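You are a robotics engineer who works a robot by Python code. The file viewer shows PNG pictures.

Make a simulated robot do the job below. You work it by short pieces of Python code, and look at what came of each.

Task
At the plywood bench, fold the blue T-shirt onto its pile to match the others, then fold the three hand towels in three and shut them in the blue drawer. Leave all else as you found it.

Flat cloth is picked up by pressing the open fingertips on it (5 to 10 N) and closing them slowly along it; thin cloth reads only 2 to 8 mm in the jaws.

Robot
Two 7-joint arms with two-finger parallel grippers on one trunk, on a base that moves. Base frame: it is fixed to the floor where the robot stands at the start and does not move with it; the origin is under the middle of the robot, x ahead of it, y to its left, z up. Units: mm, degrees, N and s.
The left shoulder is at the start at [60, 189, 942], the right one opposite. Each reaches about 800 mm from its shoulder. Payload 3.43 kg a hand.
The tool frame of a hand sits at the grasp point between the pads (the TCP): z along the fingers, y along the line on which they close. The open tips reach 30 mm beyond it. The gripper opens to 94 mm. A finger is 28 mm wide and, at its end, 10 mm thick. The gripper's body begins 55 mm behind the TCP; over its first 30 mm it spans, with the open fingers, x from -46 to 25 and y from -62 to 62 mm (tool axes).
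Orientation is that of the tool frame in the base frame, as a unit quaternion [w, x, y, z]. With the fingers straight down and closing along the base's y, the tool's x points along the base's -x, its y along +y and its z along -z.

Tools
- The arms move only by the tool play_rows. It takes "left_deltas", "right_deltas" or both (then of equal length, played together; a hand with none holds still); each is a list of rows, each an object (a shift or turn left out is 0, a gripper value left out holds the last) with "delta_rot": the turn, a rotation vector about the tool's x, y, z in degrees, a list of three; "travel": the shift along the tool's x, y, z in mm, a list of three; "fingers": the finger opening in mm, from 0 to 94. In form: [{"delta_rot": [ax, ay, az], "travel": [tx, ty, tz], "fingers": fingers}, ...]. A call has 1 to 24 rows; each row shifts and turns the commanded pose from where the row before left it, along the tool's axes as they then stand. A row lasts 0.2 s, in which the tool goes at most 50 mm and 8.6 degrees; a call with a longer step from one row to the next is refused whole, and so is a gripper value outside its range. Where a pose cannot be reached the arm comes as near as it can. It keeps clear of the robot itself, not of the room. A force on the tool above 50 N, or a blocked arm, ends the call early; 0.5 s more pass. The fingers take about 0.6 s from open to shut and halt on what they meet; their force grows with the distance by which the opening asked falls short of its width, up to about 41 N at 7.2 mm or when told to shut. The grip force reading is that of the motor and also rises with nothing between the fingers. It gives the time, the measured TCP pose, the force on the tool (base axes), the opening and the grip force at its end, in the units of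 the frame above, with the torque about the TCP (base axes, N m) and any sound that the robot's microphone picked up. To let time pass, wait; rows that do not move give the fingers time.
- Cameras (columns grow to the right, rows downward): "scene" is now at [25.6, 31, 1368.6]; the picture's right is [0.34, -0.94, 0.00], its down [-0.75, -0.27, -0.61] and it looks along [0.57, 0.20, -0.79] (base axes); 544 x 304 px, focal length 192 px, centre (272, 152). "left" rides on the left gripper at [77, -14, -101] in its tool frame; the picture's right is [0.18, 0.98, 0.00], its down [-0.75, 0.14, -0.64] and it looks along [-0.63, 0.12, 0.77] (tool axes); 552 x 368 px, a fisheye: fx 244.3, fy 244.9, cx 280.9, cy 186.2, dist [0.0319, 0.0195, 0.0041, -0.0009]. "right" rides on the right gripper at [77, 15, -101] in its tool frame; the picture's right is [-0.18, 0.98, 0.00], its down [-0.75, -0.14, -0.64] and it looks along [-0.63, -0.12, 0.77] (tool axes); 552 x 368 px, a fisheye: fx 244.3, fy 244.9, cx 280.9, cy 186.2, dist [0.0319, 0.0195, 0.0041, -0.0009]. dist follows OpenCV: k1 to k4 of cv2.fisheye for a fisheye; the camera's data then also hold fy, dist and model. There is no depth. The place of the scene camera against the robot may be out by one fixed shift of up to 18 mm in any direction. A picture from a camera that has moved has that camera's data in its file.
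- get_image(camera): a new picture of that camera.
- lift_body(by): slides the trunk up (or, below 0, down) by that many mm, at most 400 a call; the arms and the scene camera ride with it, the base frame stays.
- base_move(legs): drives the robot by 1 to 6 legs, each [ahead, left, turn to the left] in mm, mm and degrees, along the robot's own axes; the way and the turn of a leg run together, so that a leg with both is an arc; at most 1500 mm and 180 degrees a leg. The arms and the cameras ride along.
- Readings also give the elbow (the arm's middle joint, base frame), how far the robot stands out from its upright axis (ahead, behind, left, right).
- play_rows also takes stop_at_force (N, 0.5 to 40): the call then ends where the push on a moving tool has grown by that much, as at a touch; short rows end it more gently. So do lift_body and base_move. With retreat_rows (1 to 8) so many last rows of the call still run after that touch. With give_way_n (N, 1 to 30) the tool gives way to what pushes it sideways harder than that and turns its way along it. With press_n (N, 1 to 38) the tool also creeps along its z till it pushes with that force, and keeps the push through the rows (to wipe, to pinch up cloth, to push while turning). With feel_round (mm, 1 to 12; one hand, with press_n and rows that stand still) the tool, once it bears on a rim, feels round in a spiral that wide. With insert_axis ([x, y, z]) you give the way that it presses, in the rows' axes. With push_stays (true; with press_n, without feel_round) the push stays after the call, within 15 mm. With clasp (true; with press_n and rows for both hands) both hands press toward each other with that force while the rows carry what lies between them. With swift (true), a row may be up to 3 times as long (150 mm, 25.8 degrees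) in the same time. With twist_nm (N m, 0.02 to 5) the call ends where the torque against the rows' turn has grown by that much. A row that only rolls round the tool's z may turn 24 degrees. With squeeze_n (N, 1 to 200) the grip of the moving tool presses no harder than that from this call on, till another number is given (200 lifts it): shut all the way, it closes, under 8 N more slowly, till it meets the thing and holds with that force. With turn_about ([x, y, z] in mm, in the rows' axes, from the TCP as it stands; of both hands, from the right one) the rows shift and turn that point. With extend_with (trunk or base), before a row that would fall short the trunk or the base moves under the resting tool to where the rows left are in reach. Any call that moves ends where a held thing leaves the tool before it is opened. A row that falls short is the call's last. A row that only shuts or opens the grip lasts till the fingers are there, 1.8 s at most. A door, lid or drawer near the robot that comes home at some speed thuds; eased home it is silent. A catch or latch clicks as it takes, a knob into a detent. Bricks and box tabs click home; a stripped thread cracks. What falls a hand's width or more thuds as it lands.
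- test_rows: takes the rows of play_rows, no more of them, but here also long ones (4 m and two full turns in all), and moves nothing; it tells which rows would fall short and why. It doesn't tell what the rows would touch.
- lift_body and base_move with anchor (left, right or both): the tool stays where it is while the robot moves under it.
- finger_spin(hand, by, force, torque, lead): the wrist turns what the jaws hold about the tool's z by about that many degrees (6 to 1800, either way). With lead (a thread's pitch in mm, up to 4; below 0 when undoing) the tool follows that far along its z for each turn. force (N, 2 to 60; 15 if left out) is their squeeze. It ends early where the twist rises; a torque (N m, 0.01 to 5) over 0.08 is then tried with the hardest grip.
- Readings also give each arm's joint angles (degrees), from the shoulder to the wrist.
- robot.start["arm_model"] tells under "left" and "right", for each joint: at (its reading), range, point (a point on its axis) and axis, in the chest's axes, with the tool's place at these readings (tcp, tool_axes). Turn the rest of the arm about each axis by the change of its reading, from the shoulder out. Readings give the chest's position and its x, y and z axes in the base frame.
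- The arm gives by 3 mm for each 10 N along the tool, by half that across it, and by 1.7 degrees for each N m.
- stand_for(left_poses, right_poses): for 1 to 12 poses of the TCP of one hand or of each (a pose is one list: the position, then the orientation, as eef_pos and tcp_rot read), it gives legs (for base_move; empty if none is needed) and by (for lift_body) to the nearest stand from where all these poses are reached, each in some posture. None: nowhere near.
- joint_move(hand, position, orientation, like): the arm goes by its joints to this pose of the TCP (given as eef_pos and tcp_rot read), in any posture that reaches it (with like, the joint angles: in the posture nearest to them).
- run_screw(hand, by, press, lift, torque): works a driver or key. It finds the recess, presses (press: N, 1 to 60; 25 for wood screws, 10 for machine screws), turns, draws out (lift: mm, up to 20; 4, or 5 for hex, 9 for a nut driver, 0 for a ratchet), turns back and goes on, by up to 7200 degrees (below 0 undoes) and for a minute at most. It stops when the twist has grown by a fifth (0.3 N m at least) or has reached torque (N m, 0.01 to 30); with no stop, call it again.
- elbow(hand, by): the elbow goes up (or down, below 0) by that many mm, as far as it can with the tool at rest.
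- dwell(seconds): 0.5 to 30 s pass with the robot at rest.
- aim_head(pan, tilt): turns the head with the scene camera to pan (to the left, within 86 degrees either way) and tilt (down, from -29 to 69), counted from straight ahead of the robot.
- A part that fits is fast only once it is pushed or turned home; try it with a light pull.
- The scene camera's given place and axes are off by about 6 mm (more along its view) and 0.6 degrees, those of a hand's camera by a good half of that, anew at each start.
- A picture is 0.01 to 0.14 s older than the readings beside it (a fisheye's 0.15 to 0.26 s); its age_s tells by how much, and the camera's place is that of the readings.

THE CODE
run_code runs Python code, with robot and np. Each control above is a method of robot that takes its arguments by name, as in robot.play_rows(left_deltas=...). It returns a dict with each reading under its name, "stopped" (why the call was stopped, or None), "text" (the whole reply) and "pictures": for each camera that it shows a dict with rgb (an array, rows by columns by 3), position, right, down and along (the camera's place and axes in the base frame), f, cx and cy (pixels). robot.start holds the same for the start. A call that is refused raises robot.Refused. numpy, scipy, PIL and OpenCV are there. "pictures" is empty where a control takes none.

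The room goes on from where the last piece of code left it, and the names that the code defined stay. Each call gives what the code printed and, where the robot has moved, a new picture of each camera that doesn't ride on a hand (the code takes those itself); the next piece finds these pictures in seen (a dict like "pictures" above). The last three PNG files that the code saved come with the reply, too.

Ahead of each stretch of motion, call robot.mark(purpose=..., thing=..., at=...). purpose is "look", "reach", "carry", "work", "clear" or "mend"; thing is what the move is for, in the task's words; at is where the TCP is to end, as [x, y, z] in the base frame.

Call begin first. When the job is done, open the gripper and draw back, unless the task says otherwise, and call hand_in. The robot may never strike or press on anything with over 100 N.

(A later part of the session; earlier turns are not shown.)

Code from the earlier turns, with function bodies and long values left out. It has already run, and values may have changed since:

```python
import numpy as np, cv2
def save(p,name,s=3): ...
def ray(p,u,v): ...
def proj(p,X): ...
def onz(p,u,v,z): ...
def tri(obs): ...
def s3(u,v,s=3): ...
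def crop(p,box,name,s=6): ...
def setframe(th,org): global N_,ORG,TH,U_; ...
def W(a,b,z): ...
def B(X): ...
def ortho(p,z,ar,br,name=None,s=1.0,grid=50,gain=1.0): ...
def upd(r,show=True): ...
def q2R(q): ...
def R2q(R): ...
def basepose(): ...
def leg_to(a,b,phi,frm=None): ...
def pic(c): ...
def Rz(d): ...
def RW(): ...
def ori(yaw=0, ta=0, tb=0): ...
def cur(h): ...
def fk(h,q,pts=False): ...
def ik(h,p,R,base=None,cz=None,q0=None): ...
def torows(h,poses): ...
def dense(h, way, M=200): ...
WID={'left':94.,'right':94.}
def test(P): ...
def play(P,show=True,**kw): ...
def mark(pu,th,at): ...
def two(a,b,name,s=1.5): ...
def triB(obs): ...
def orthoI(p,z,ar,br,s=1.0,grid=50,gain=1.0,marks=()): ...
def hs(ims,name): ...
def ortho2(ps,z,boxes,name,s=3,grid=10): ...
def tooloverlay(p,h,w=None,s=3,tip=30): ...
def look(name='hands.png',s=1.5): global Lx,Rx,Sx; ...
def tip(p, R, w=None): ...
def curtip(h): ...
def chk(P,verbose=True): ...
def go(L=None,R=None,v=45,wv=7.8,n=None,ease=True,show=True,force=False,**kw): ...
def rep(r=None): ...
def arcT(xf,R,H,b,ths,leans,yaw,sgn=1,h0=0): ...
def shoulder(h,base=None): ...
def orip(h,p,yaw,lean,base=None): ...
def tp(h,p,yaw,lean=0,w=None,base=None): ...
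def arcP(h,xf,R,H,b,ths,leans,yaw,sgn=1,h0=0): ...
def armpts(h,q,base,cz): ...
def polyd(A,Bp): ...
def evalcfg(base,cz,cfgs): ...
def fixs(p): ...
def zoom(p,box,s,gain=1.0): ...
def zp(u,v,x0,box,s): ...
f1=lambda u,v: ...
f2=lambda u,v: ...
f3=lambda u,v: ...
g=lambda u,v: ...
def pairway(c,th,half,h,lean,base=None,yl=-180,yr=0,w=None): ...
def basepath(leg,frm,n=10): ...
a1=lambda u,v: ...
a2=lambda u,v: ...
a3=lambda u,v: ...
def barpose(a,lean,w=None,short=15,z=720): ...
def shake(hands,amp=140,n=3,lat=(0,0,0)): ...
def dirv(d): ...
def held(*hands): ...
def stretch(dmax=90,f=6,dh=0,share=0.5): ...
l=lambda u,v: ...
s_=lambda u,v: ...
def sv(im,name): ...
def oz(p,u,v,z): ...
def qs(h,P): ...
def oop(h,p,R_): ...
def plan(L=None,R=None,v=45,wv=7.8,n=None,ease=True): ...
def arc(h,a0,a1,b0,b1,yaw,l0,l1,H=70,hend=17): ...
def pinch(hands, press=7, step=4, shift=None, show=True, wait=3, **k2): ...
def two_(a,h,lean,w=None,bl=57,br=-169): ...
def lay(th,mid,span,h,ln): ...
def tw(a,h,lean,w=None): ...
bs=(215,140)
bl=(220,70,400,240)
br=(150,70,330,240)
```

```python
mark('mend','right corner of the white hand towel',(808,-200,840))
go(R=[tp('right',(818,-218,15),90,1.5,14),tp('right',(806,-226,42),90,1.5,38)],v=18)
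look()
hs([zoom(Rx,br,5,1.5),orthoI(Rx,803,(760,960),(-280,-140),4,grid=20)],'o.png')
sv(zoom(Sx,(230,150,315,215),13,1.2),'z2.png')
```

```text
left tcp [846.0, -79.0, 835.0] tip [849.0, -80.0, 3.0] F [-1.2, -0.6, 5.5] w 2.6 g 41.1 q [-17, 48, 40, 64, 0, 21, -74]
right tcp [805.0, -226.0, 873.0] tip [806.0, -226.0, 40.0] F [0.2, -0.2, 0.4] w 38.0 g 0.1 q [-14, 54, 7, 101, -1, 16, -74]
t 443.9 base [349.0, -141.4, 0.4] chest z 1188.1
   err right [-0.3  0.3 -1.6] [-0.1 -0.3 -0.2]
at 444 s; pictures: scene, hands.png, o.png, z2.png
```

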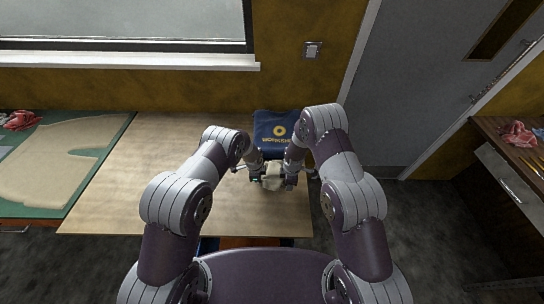

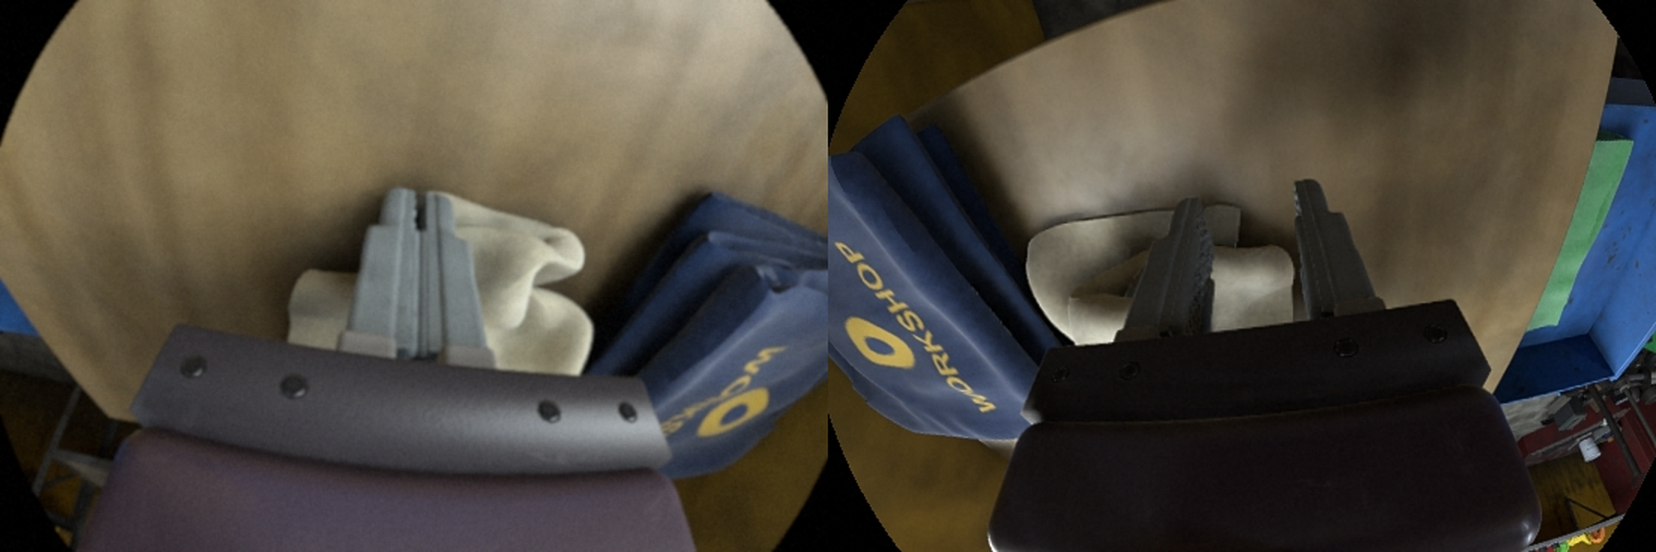

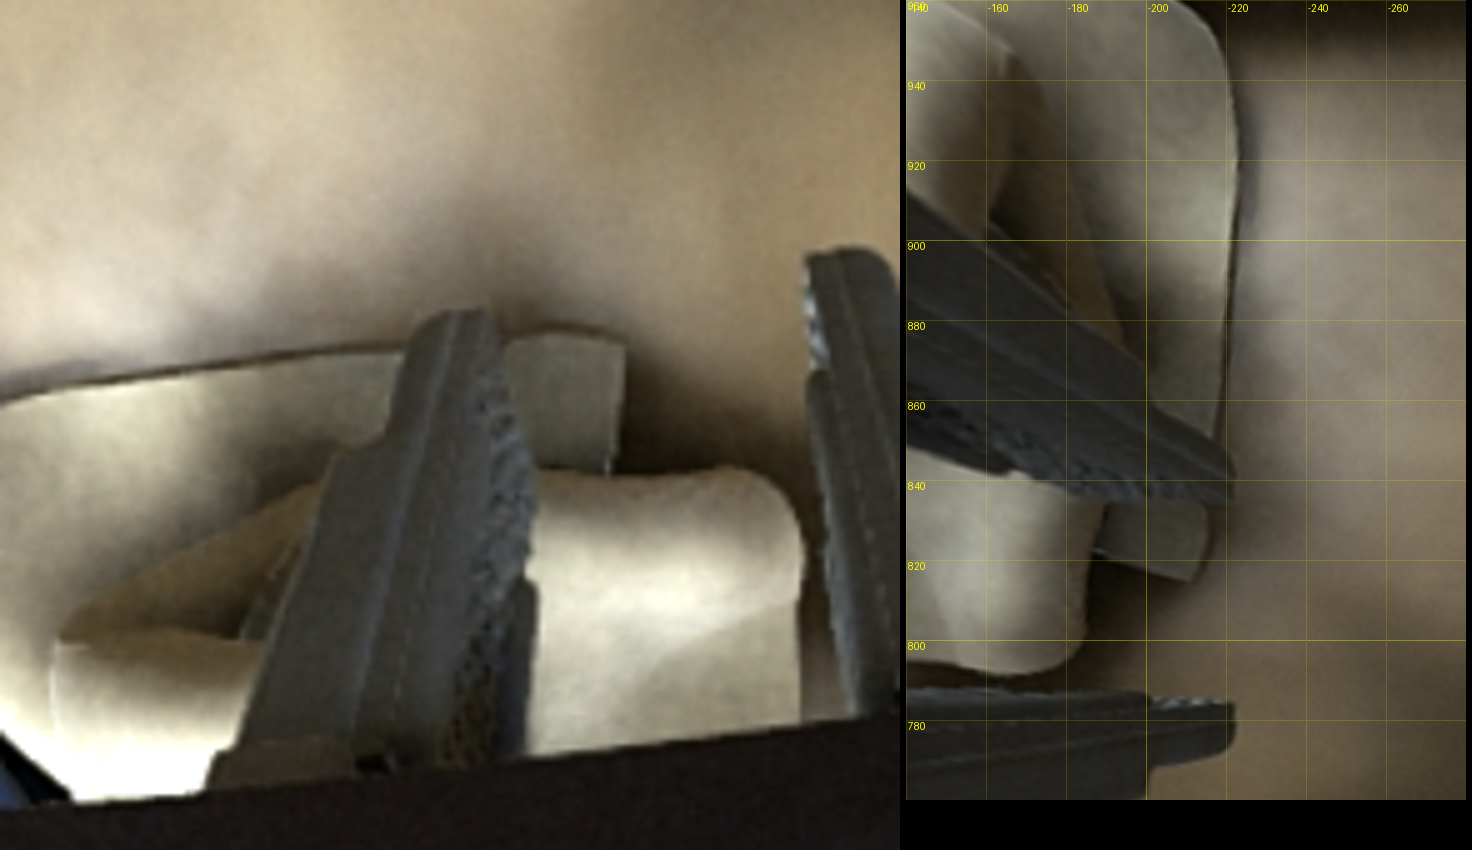

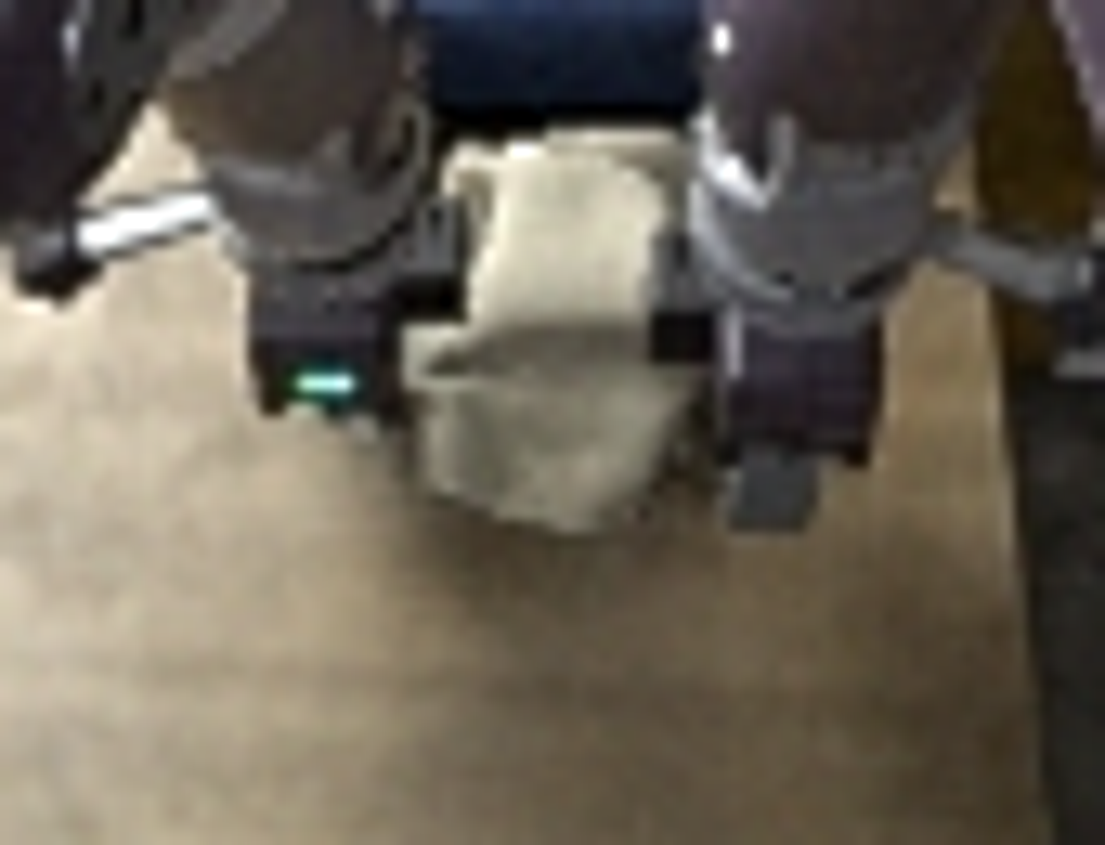

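```python
go(R=[tip((817,-212,20),ori(80,0,0),40),tip((820,-205,8),ori(80,0,0),40)],v=18,show=False)
look(); sv(zoom(Rx,br,5,1.5),'z1.png')
r=pinch(['right'],press=7,shift={'right':(4,0,0)},wait=4,squeeze_n=35)
look(); sv(zoom(Rx,br,5,1.5),'z2.png')
```

```text
left tcp [846.0, -79.0, 835.0] tip [849.0, -80.0, 3.0] F [-1.1, -0.8, 5.3] w 2.6 g 41.2 q [-17, 48, 40, 64, 0, 21, -74]
right tcp [825.0, -205.0, 834.0] tip [825.0, -205.0, 2.0] F [0.2, -1.0, 6.6] w 3.8 g 41.1 q [-16, 64, 6, 89, -1, 21, -62]
t 449.5 base [349.0, -141.4, 0.4] chest z 1188.1
at 450 s; pictures: scene, z1.png, hands.png, z2.png
```

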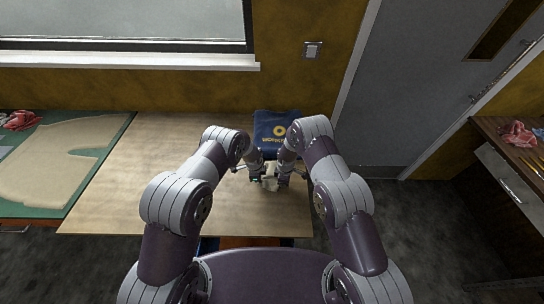

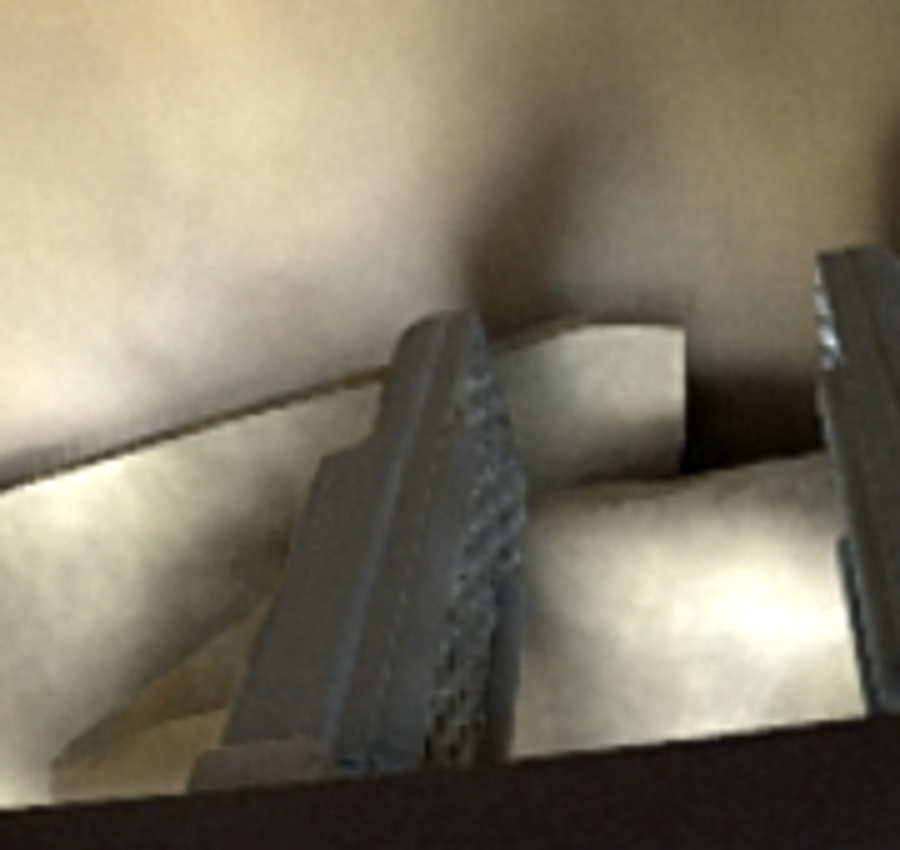

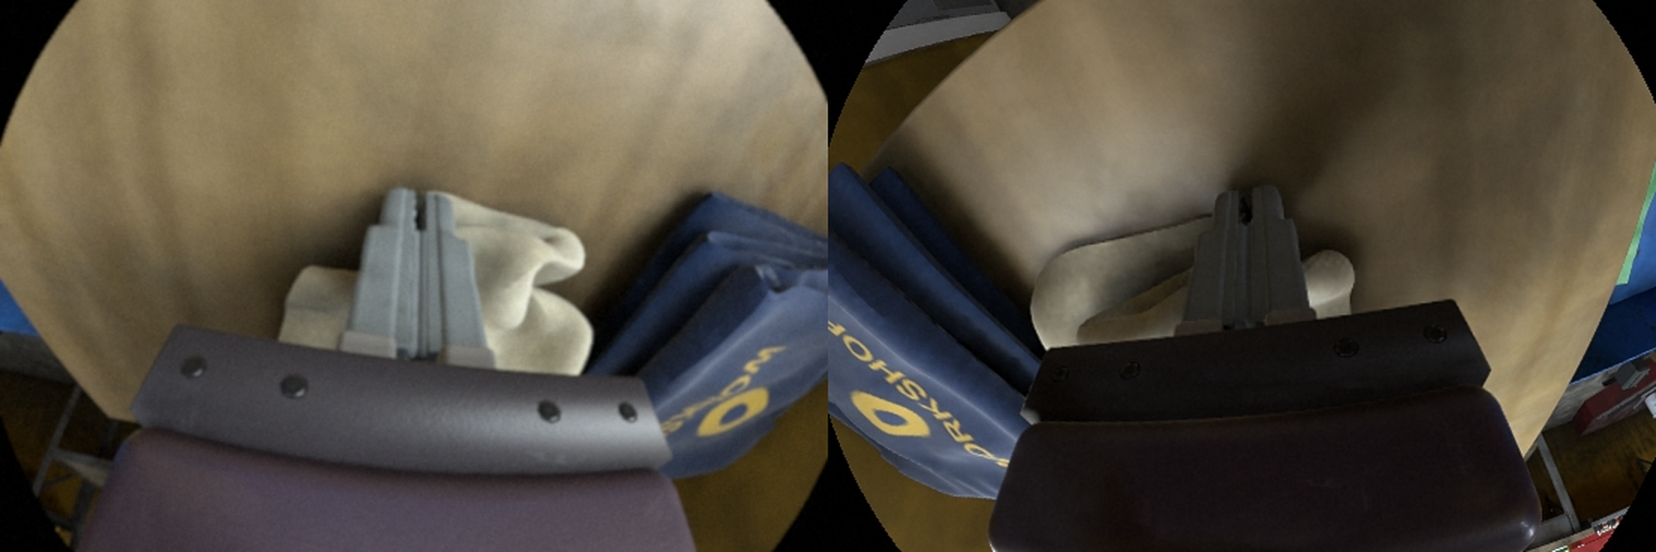

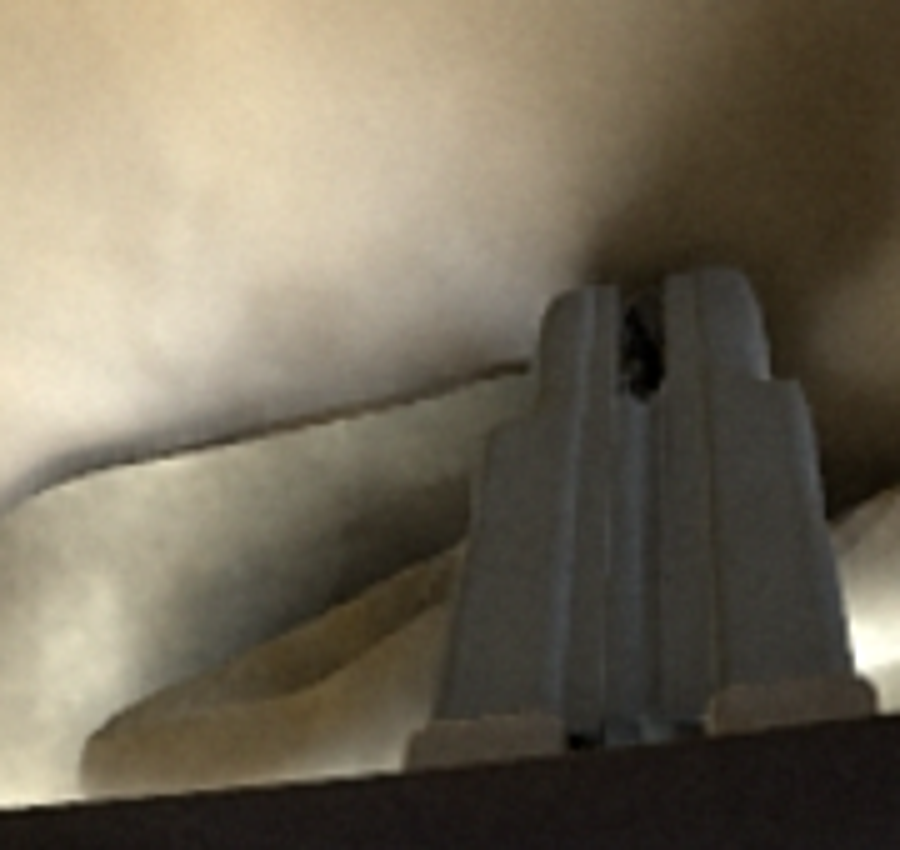

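```python
held('left','right')
mark('work','white hand towel, spread it',(740,-240,1030))
go(L=[tp('left',(815,-70,25),-90,6),tp('left',(765,-55,100),-90,8),tp('left',(745,-42,195),-90,12)],R=[tp('right',(795,-210,25),84,3),tp('right',(760,-225,100),88,8),tp('right',(745,-238,195),90,12)],v=28)
look()
sv(zoom(Sx,(200,130,340,240),9,1.2),'z2.png')
```

```text
left tcp [740.0, -40.0, 1025.0] tip [746.0, -41.0, 193.0] F [-0.6, 0.4, 0.3] w 2.6 g 41.2 q [-15, -1, 44, 105, 0, 20, -76]
right tcp [739.0, -241.0, 1025.0] tip [745.0, -239.0, 193.0] F [0.4, 0.0, -0.1] w 3.5 g 41.4 q [-14, 19, 9, 128, 1, 11, -76]
t 452.0 base [349.0, -141.4, 0.4] chest z 1188.0
   err left [ 1.5  0.8 -2.2] [-0.   0.4  0.1]
   err right [-0.  -1.4 -2.4] [ 0.3  0.2 -0.1]
at 452 s; pictures: scene, hands.png, z2.png
```

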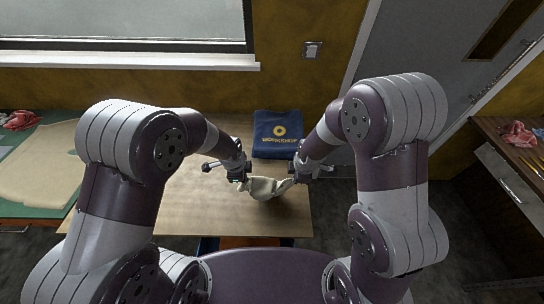

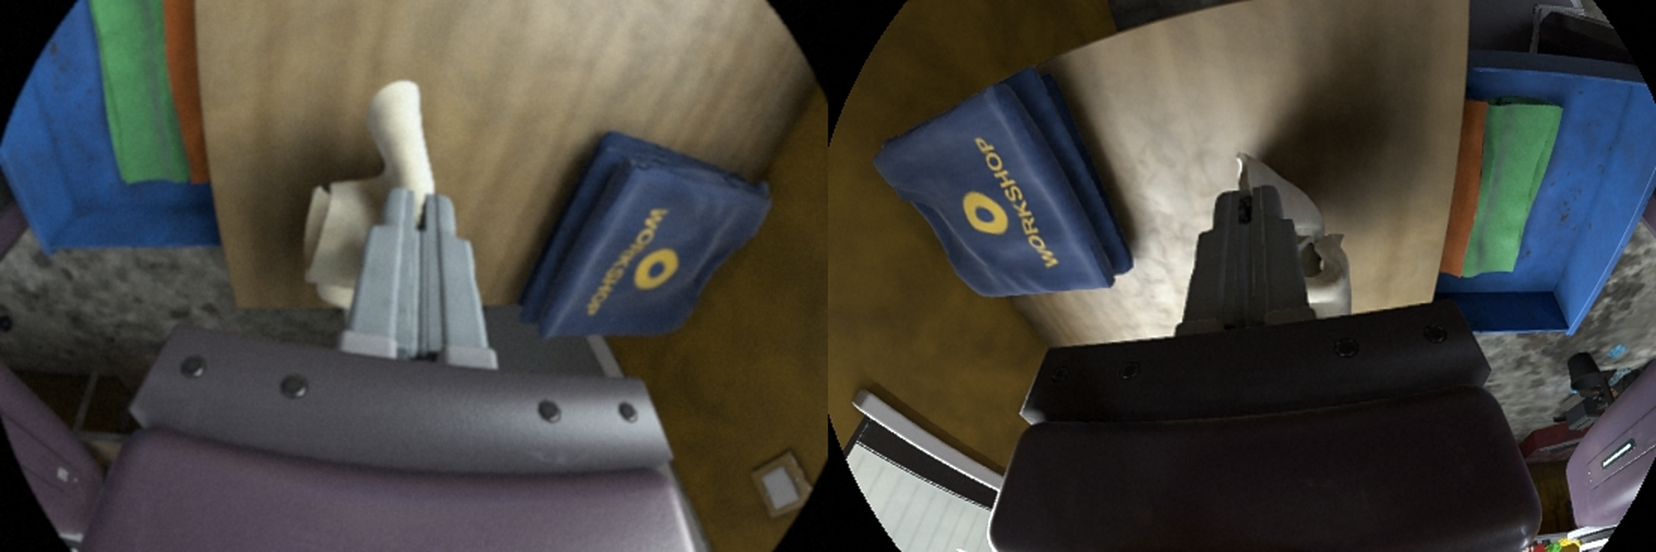

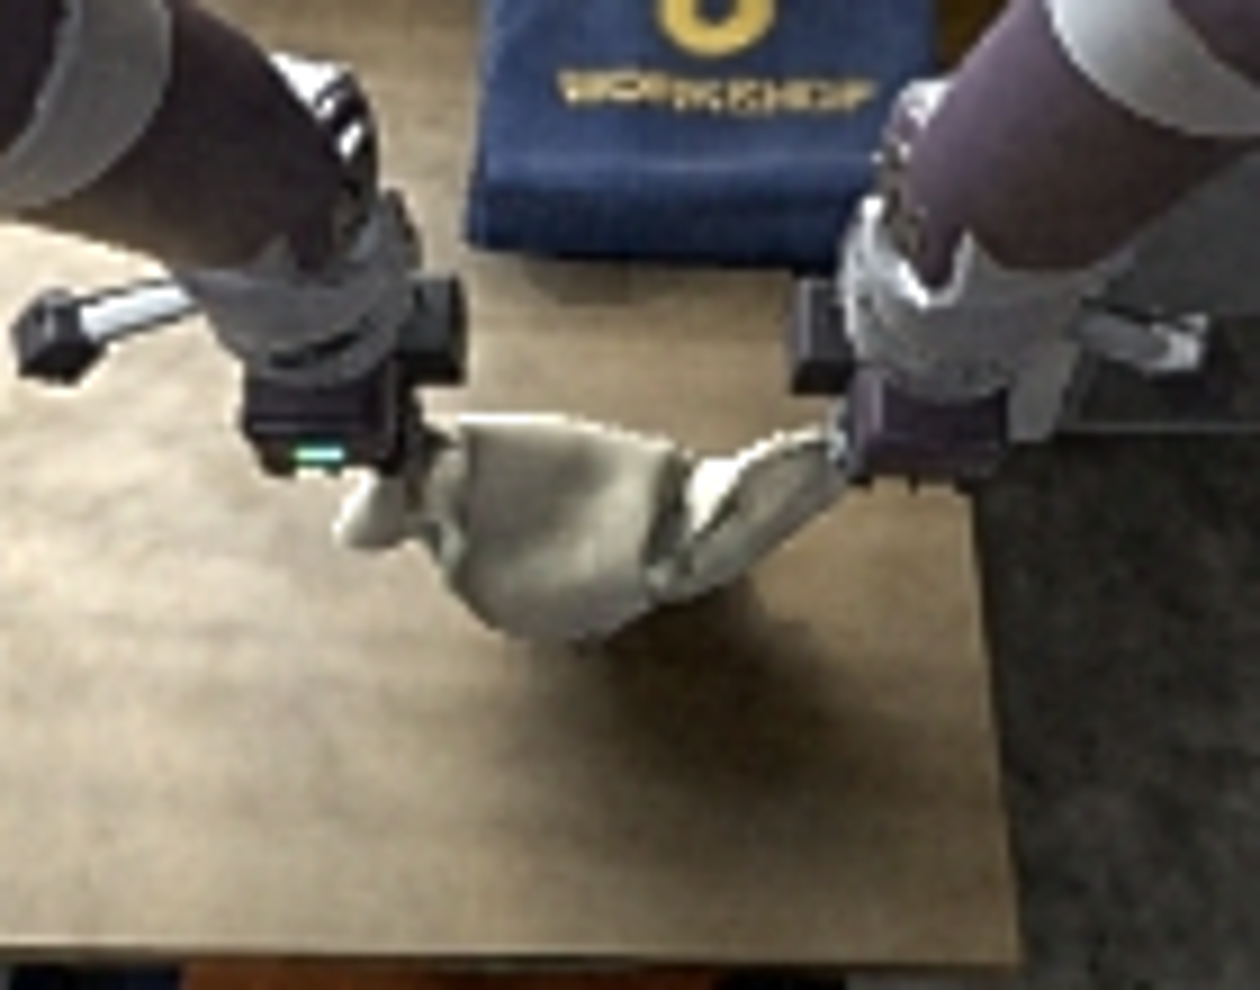

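```python
r=stretch(dmax=130,f=3)
look()
sv(zoom(Sx,(190,130,350,240),8,1.2),'z2.png')
```

```text
left tcp [741.0, 24.0, 1025.0] tip [747.0, 23.0, 193.0] F [0.0, -1.0, 0.3] w 2.6 g 40.9 q [-3, -3, 46, 106, 8, 20, -95]
right tcp [739.0, -305.0, 1025.0] tip [744.0, -303.0, 193.0] F [-0.1, 1.3, 0.4] w 3.5 g 40.8 q [-2, 16, 13, 128, 16, 11, -103]
t 456.4 base [349.0, -141.4, 0.4] chest z 1188.1
   err left [ 0.2 -0.9  0. ] [-0.2  0.  -0. ]
   err right [0.  0.7 0.5] [0.3 0.  0. ]
span 326.0
at 457 s; pictures: scene, hands.png, z2.png
```

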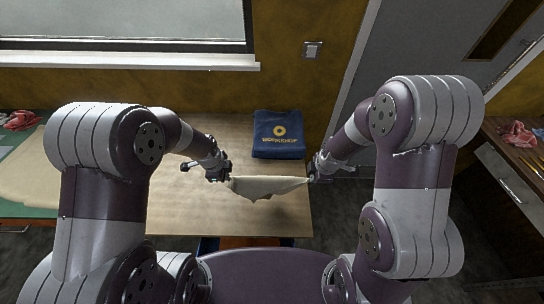

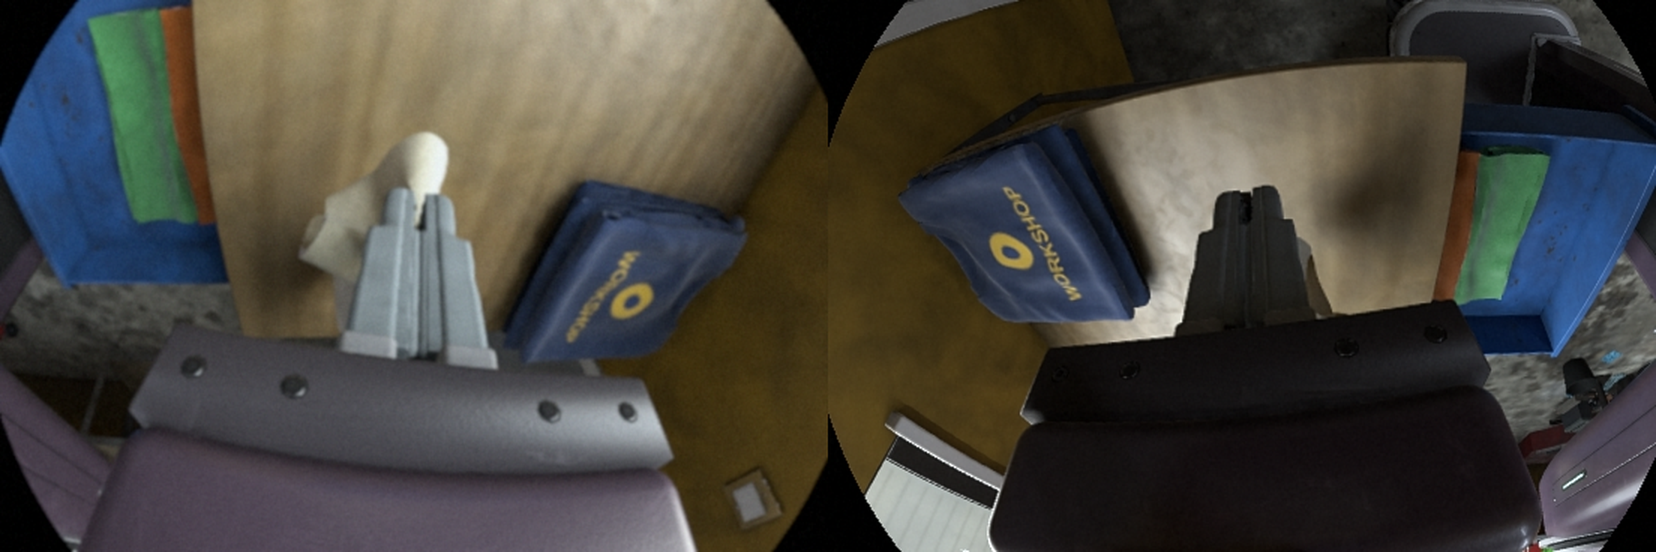

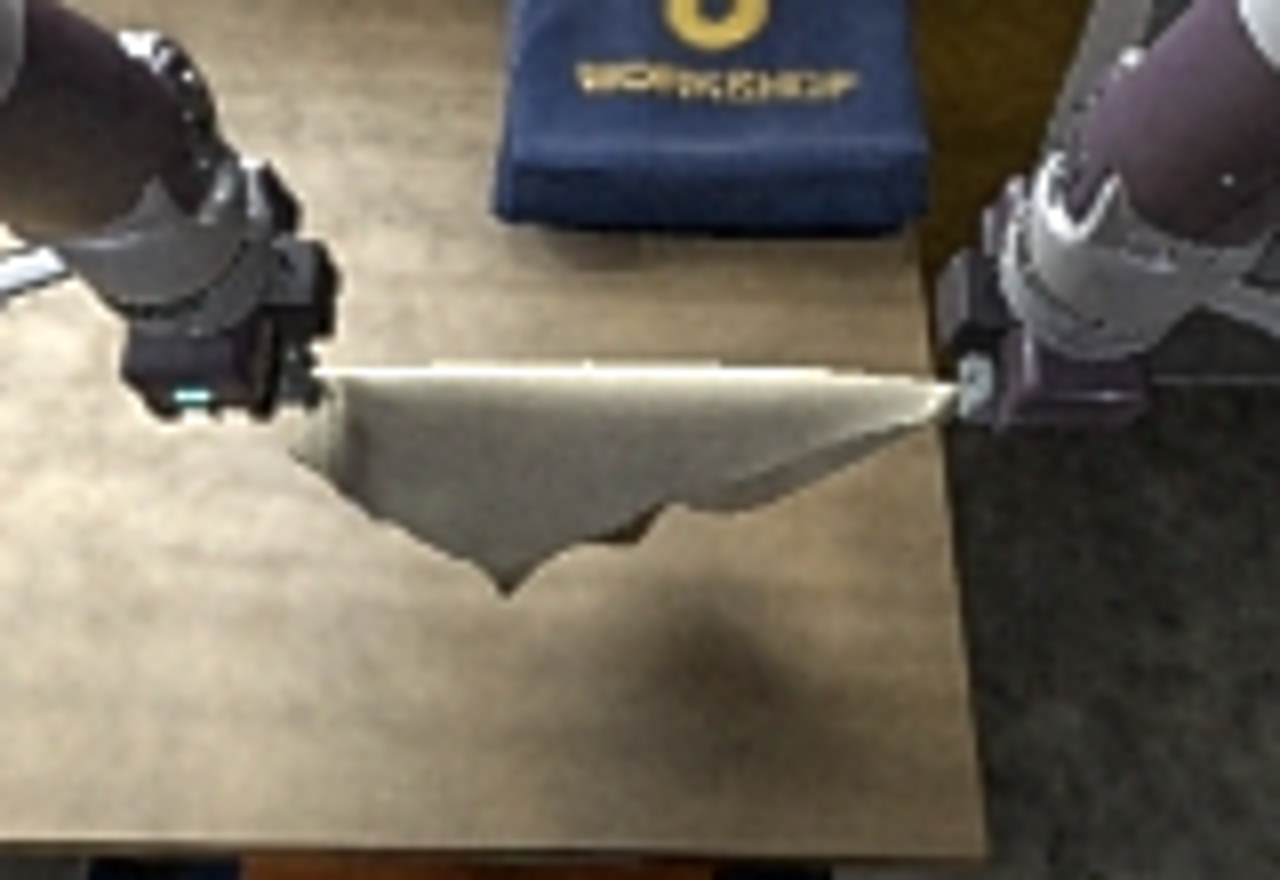

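```python
bs=(190,130)
sv(np.hstack([zoom(Lx,(180,70,330,240),6,1.2),zoom(Rx,(250,100,400,270),6,1.8)]),'z1.png')
for p in ((300,258),(315,218)): print(p,triB([(Lx,p[0]/1.5,p[1]/1.5),(Sx,*zp(507,597,0,bs,8))]))
print(triB([(Rx,(1302-828)/1.5,238/1.5),(Sx,*zp(635,542,0,bs,8))]),triB([(Rx,(1302-828)/1.5,238/1.5),(Sx,*zp(740,510,0,bs,8))]))
print(triB([(Lx,425/1.5,132/1.5),(Sx,*zp(290,452,0,bs,8))]))
```

```text
(300, 258) (array([687.7, -88.5, 890.9]), [1.4, 1.4])
(315, 218) (array([701.7, -82.1, 847.9]), [2.7, 2.7])
(array([ 752.5, -148.6,  811.8]), [0.2, 0.2]) (array([ 740.4, -203.8,  880.8]), [1.4, 1.4])
(array([764. ,  28.2, 899.8]), [3.7, 3.7])
at 457 s; pictures: z1.png
```

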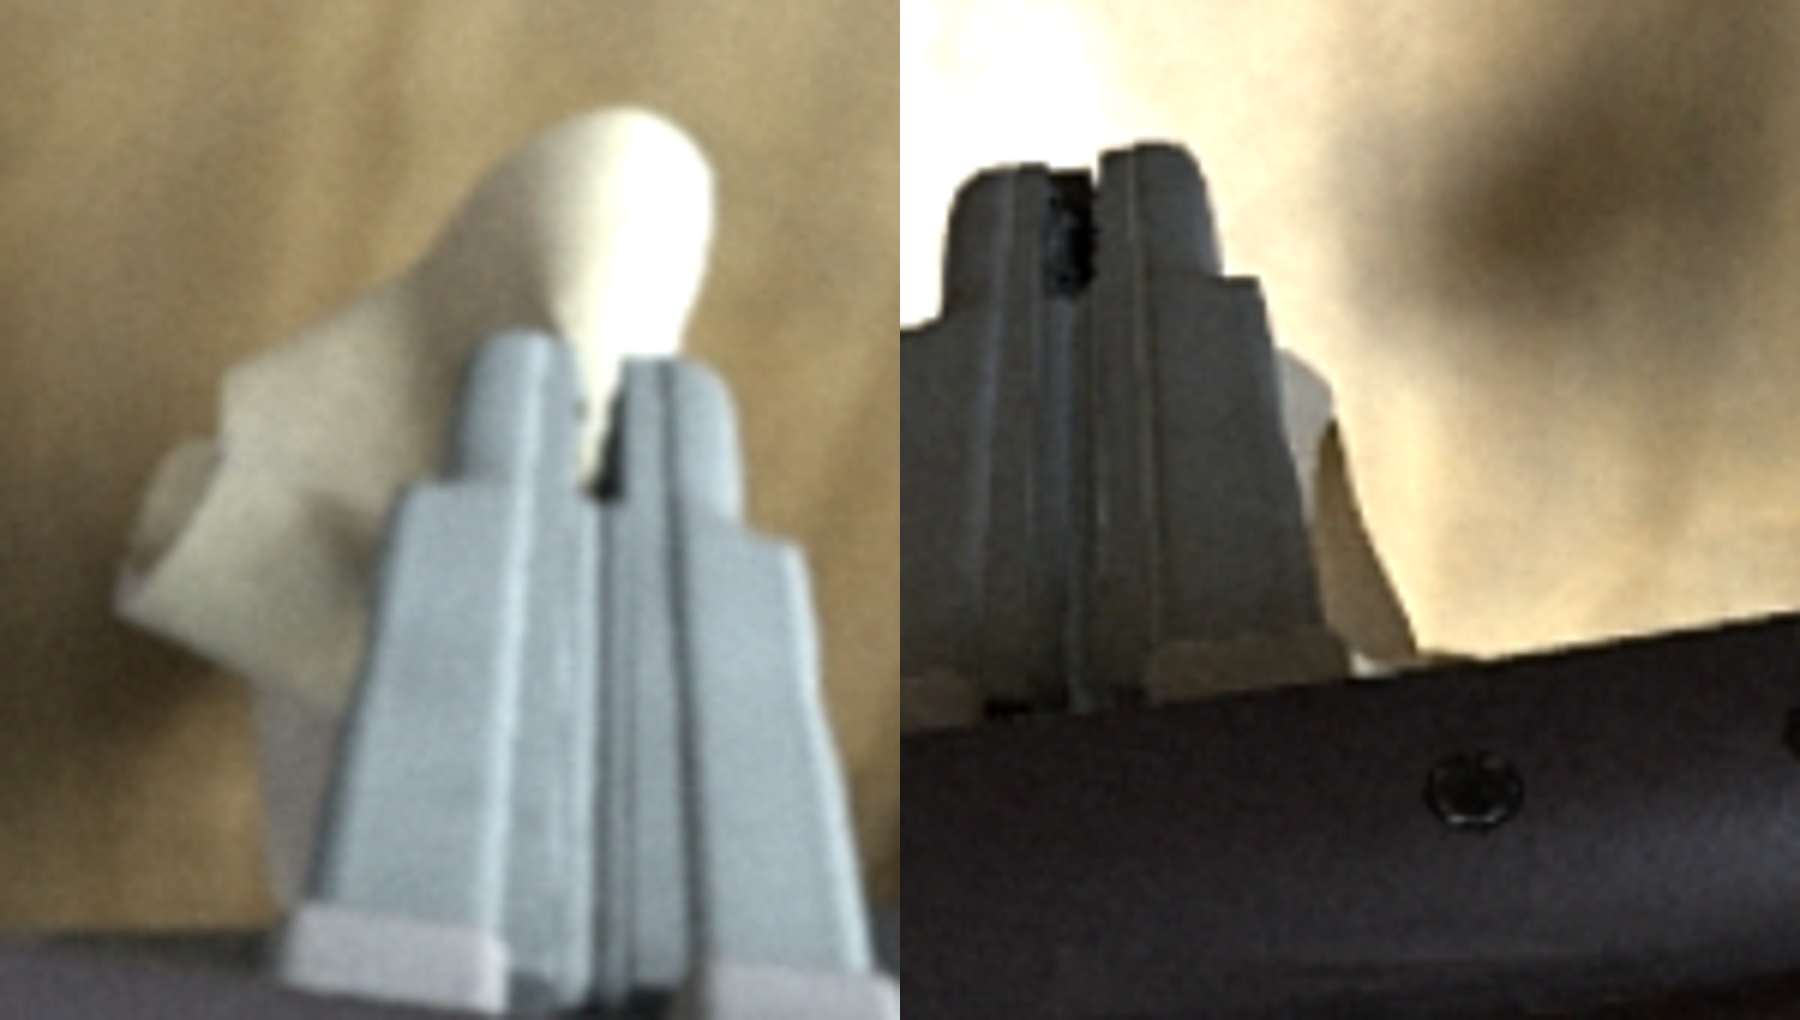

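```python
mark('carry','white hand towel',(700,60,840))
go(L=[tp('left',(860,18,215),-90,24)],R=[tp('right',(860,-298,215),90,24)],v=35,show=False)
r=robot.base_move(legs=[leg_to(352,205,0)]); upd(r)
bl_,br_=curtip('left')[1],curtip('right')[1]; print(bl_,br_)
pts=[(865,180,24),(810,122,20),(750,62,15),(712,28,12),(690,10,10)]
go(L=[tp('left',(a,bl_,h),-90,ln) for a,h,ln in pts],R=[tp('right',(a,br_,h),90,ln) for a,h,ln in pts],v=32)
look()
sv(zoom(Sx,(190,130,350,240),8,1.1),'z2.png')
```

```text
left tcp [852.0, 368.0, 1045.0] tip [864.0, 367.0, 215.0] F [-0.1, -0.5, 0.4] w 2.3 g 40.9 q [-4, 7, 42, 93, -1, 14, -86]
right tcp [848.0, 52.0, 1046.0] tip [860.0, 52.0, 215.0] F [0.2, 0.8, 0.3] w 3.2 g 41.0 q [-4, 25, 9, 116, -3, 7, -83]
t 460.9 base [353.6, 213.1, 0.1] chest z 1188.2
367.2869205041742 52.24618234185291
left tcp [685.0, 367.0, 842.0] tip [690.0, 366.0, 10.0] F [0.3, -0.2, 1.3] w 2.3 g 41.2 q [-7, 25, 60, 101, -1, -16, -82]
right tcp [684.0, 52.0, 842.0] tip [690.0, 52.0, 10.0] F [0.4, 0.2, 0.4] w 2.9 g 40.9 q [-6, 44, 30, 121, 0, -26, -84]
t 463.5 base [353.6, 213.0, 0.1] chest z 1190.7
   err left [ 0.3 -1.4 -0. ] [-0.1 -0.3 -0.2]
   err right [-0.7 -0.  -0.4] [ 0.  -0.5  0.1]
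at 463 s; pictures: scene, hands.png, z2.png
```

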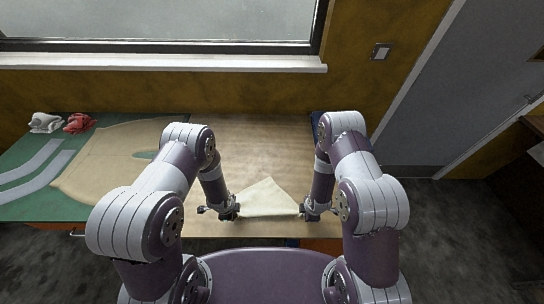

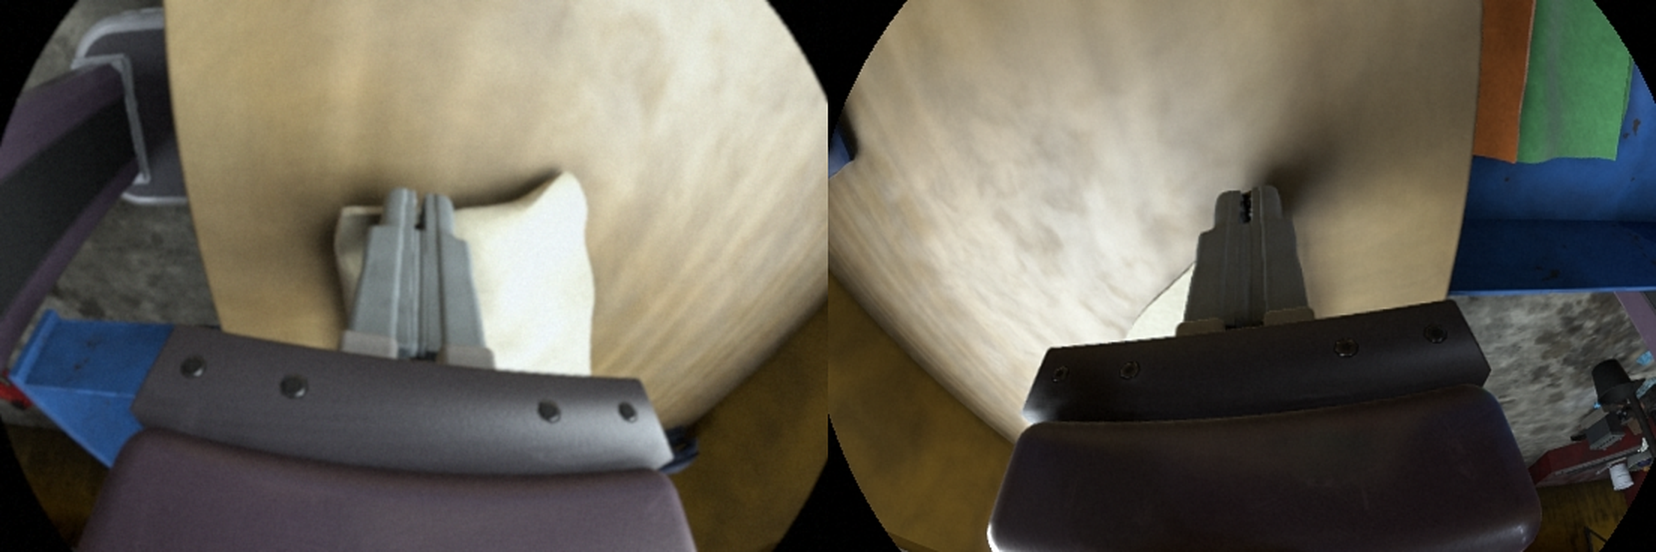

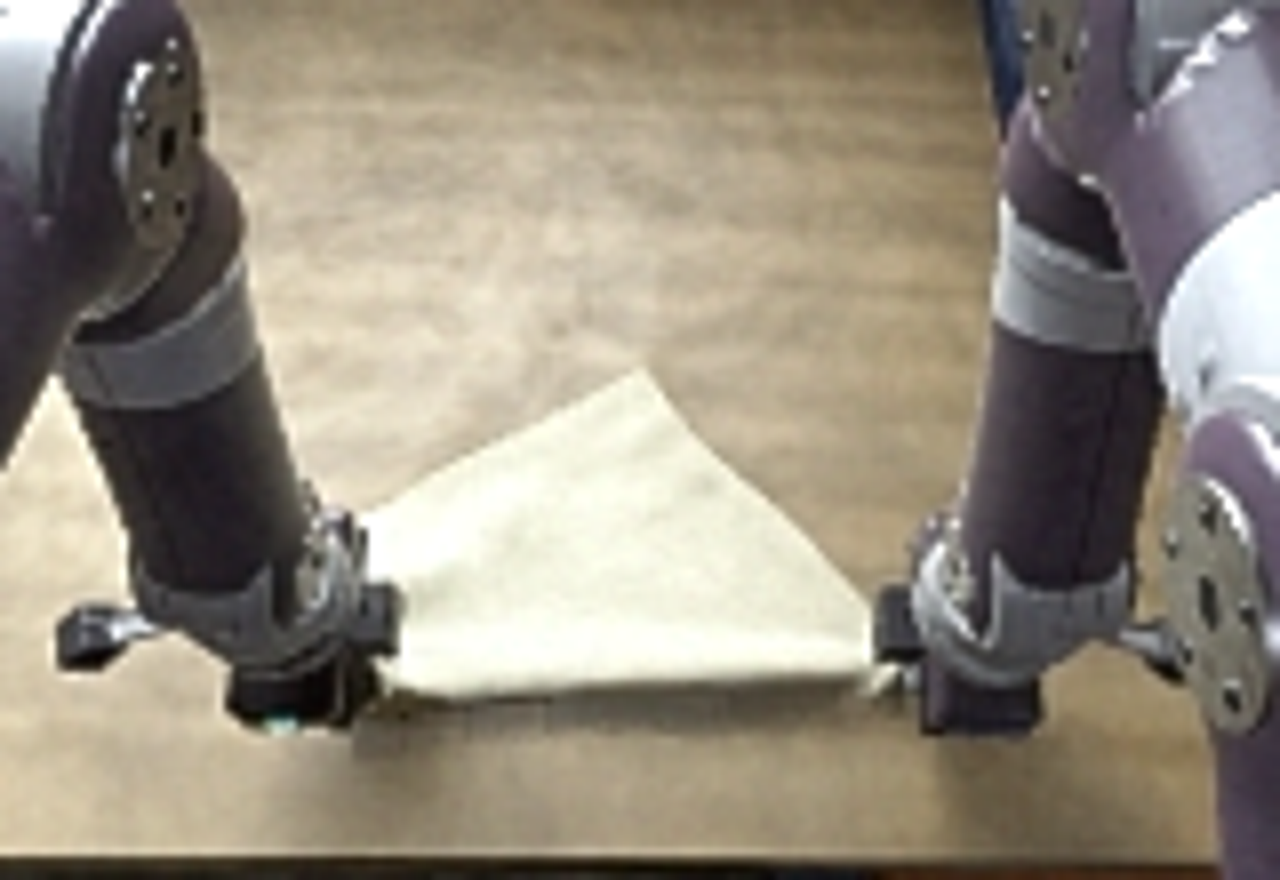

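```python
D_=oz(Sx,*zp(643,368,0,(190,130),8),802); print(D_)
mark('reach','far corner of the white hand towel',(865,190,842))
WID['left']=3.
L=[tp('left',(688,370,13),-90,10,18),tp('left',(686,392,50),-95,9,28),tp('left',(790,300,85),-115,5,36),tp('left',(862,196,55),-138,0,36)]
go(L=L,v=40)
look()
hs([orthoI(Lx,802,(780,940),(110,270),4.5,grid=20),orthoI(Sx,802,(600,960),(20,420),2,grid=20)],'o.png')
```

```text
[875. 197. 802.]
left tcp [863.0, 197.0, 887.0] tip [862.0, 197.0, 54.0] F [-0.2, 0.4, 0.3] w 34.2 g 0.1 q [-24, 55, 24, 60, 0, 41, -113]
right tcp [685.0, 51.0, 842.0] tip [690.0, 51.0, 10.0] F [0.4, -0.3, 0.4] w 2.9 g 41.2 q [-6, 44, 30, 121, 0, -25, -84]
t 466.0 base [353.6, 213.0, 0.1] chest z 1190.7
   err left [ 0.7  1.1 -1.4] [0.4 0.4 0.3]
at 466 s; pictures: scene, hands.png, o.png
```

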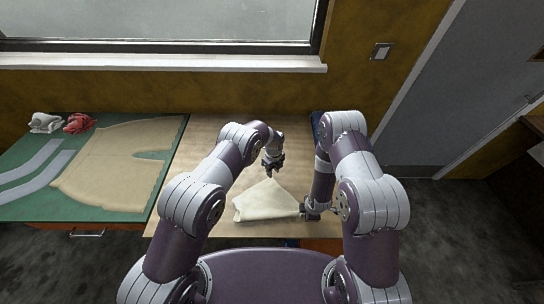

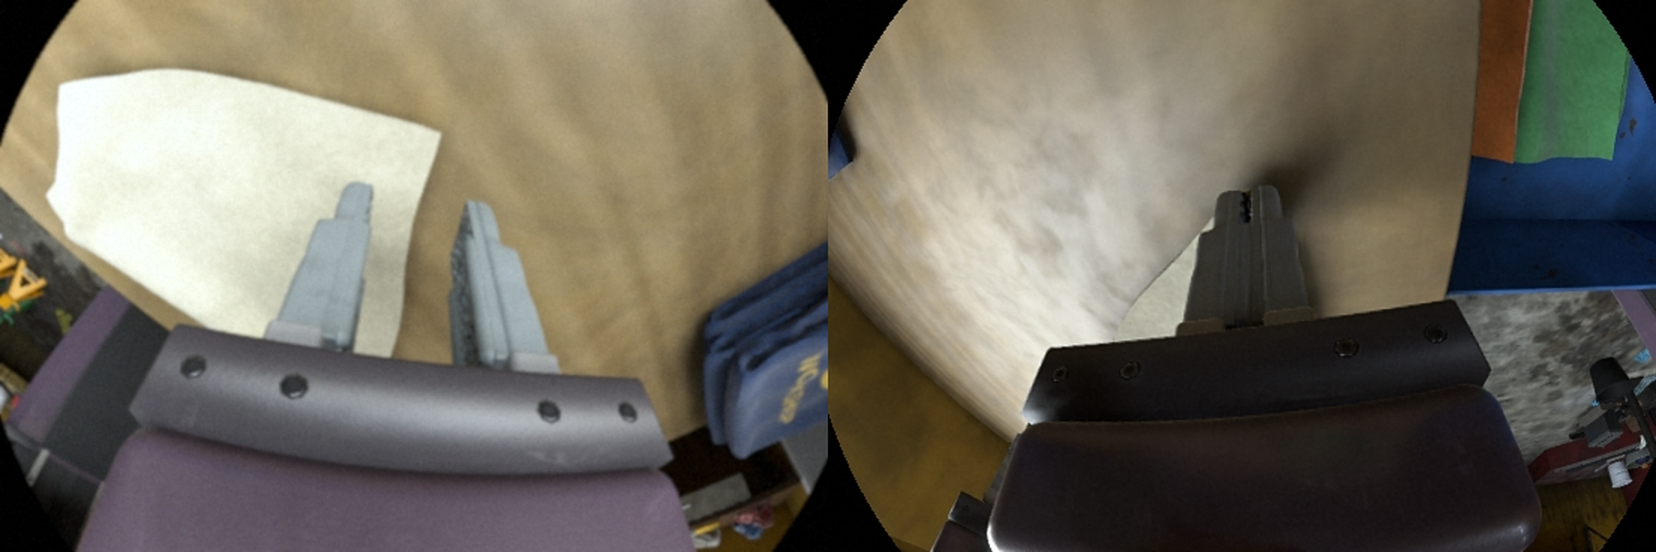

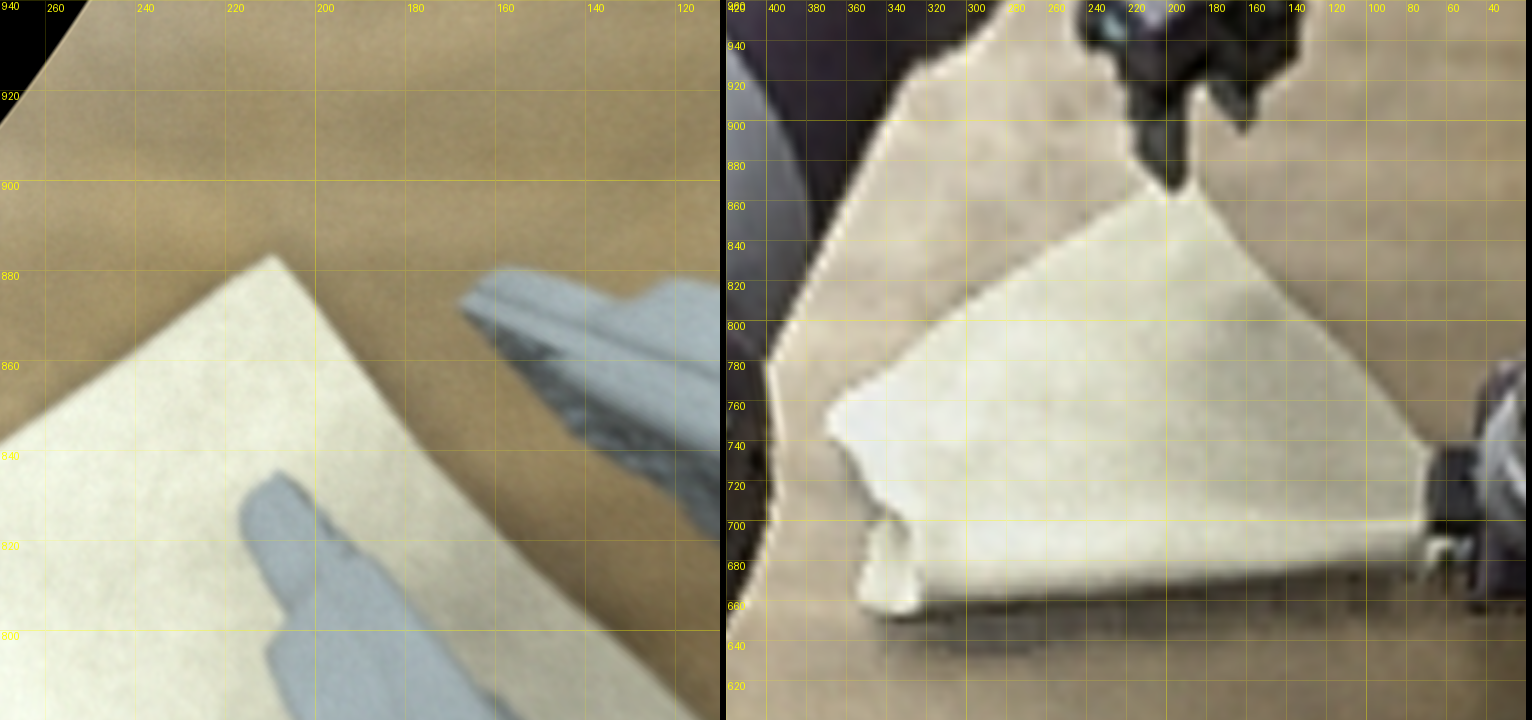

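```python
look()
rep()
sv(Sx['rgb'],'scene.png')
```

```text
left tcp [863.0, 197.0, 887.0] tip [862.0, 197.0, 54.0] F [-0.2, 0.4, 0.3] w 34.2 g 0.1 q [-24, 55, 24, 60, 0, 41, -113]
right tcp [685.0, 51.0, 842.0] tip [690.0, 51.0, 10.0] F [0.4, -0.3, 0.4] w 2.9 g 41.2 q [-6, 44, 30, 121, 0, -25, -84]
t 466.0 base [353.6, 213.0, 0.1] chest z 1190.7
at 466 s; pictures: hands.png, scene.png
```

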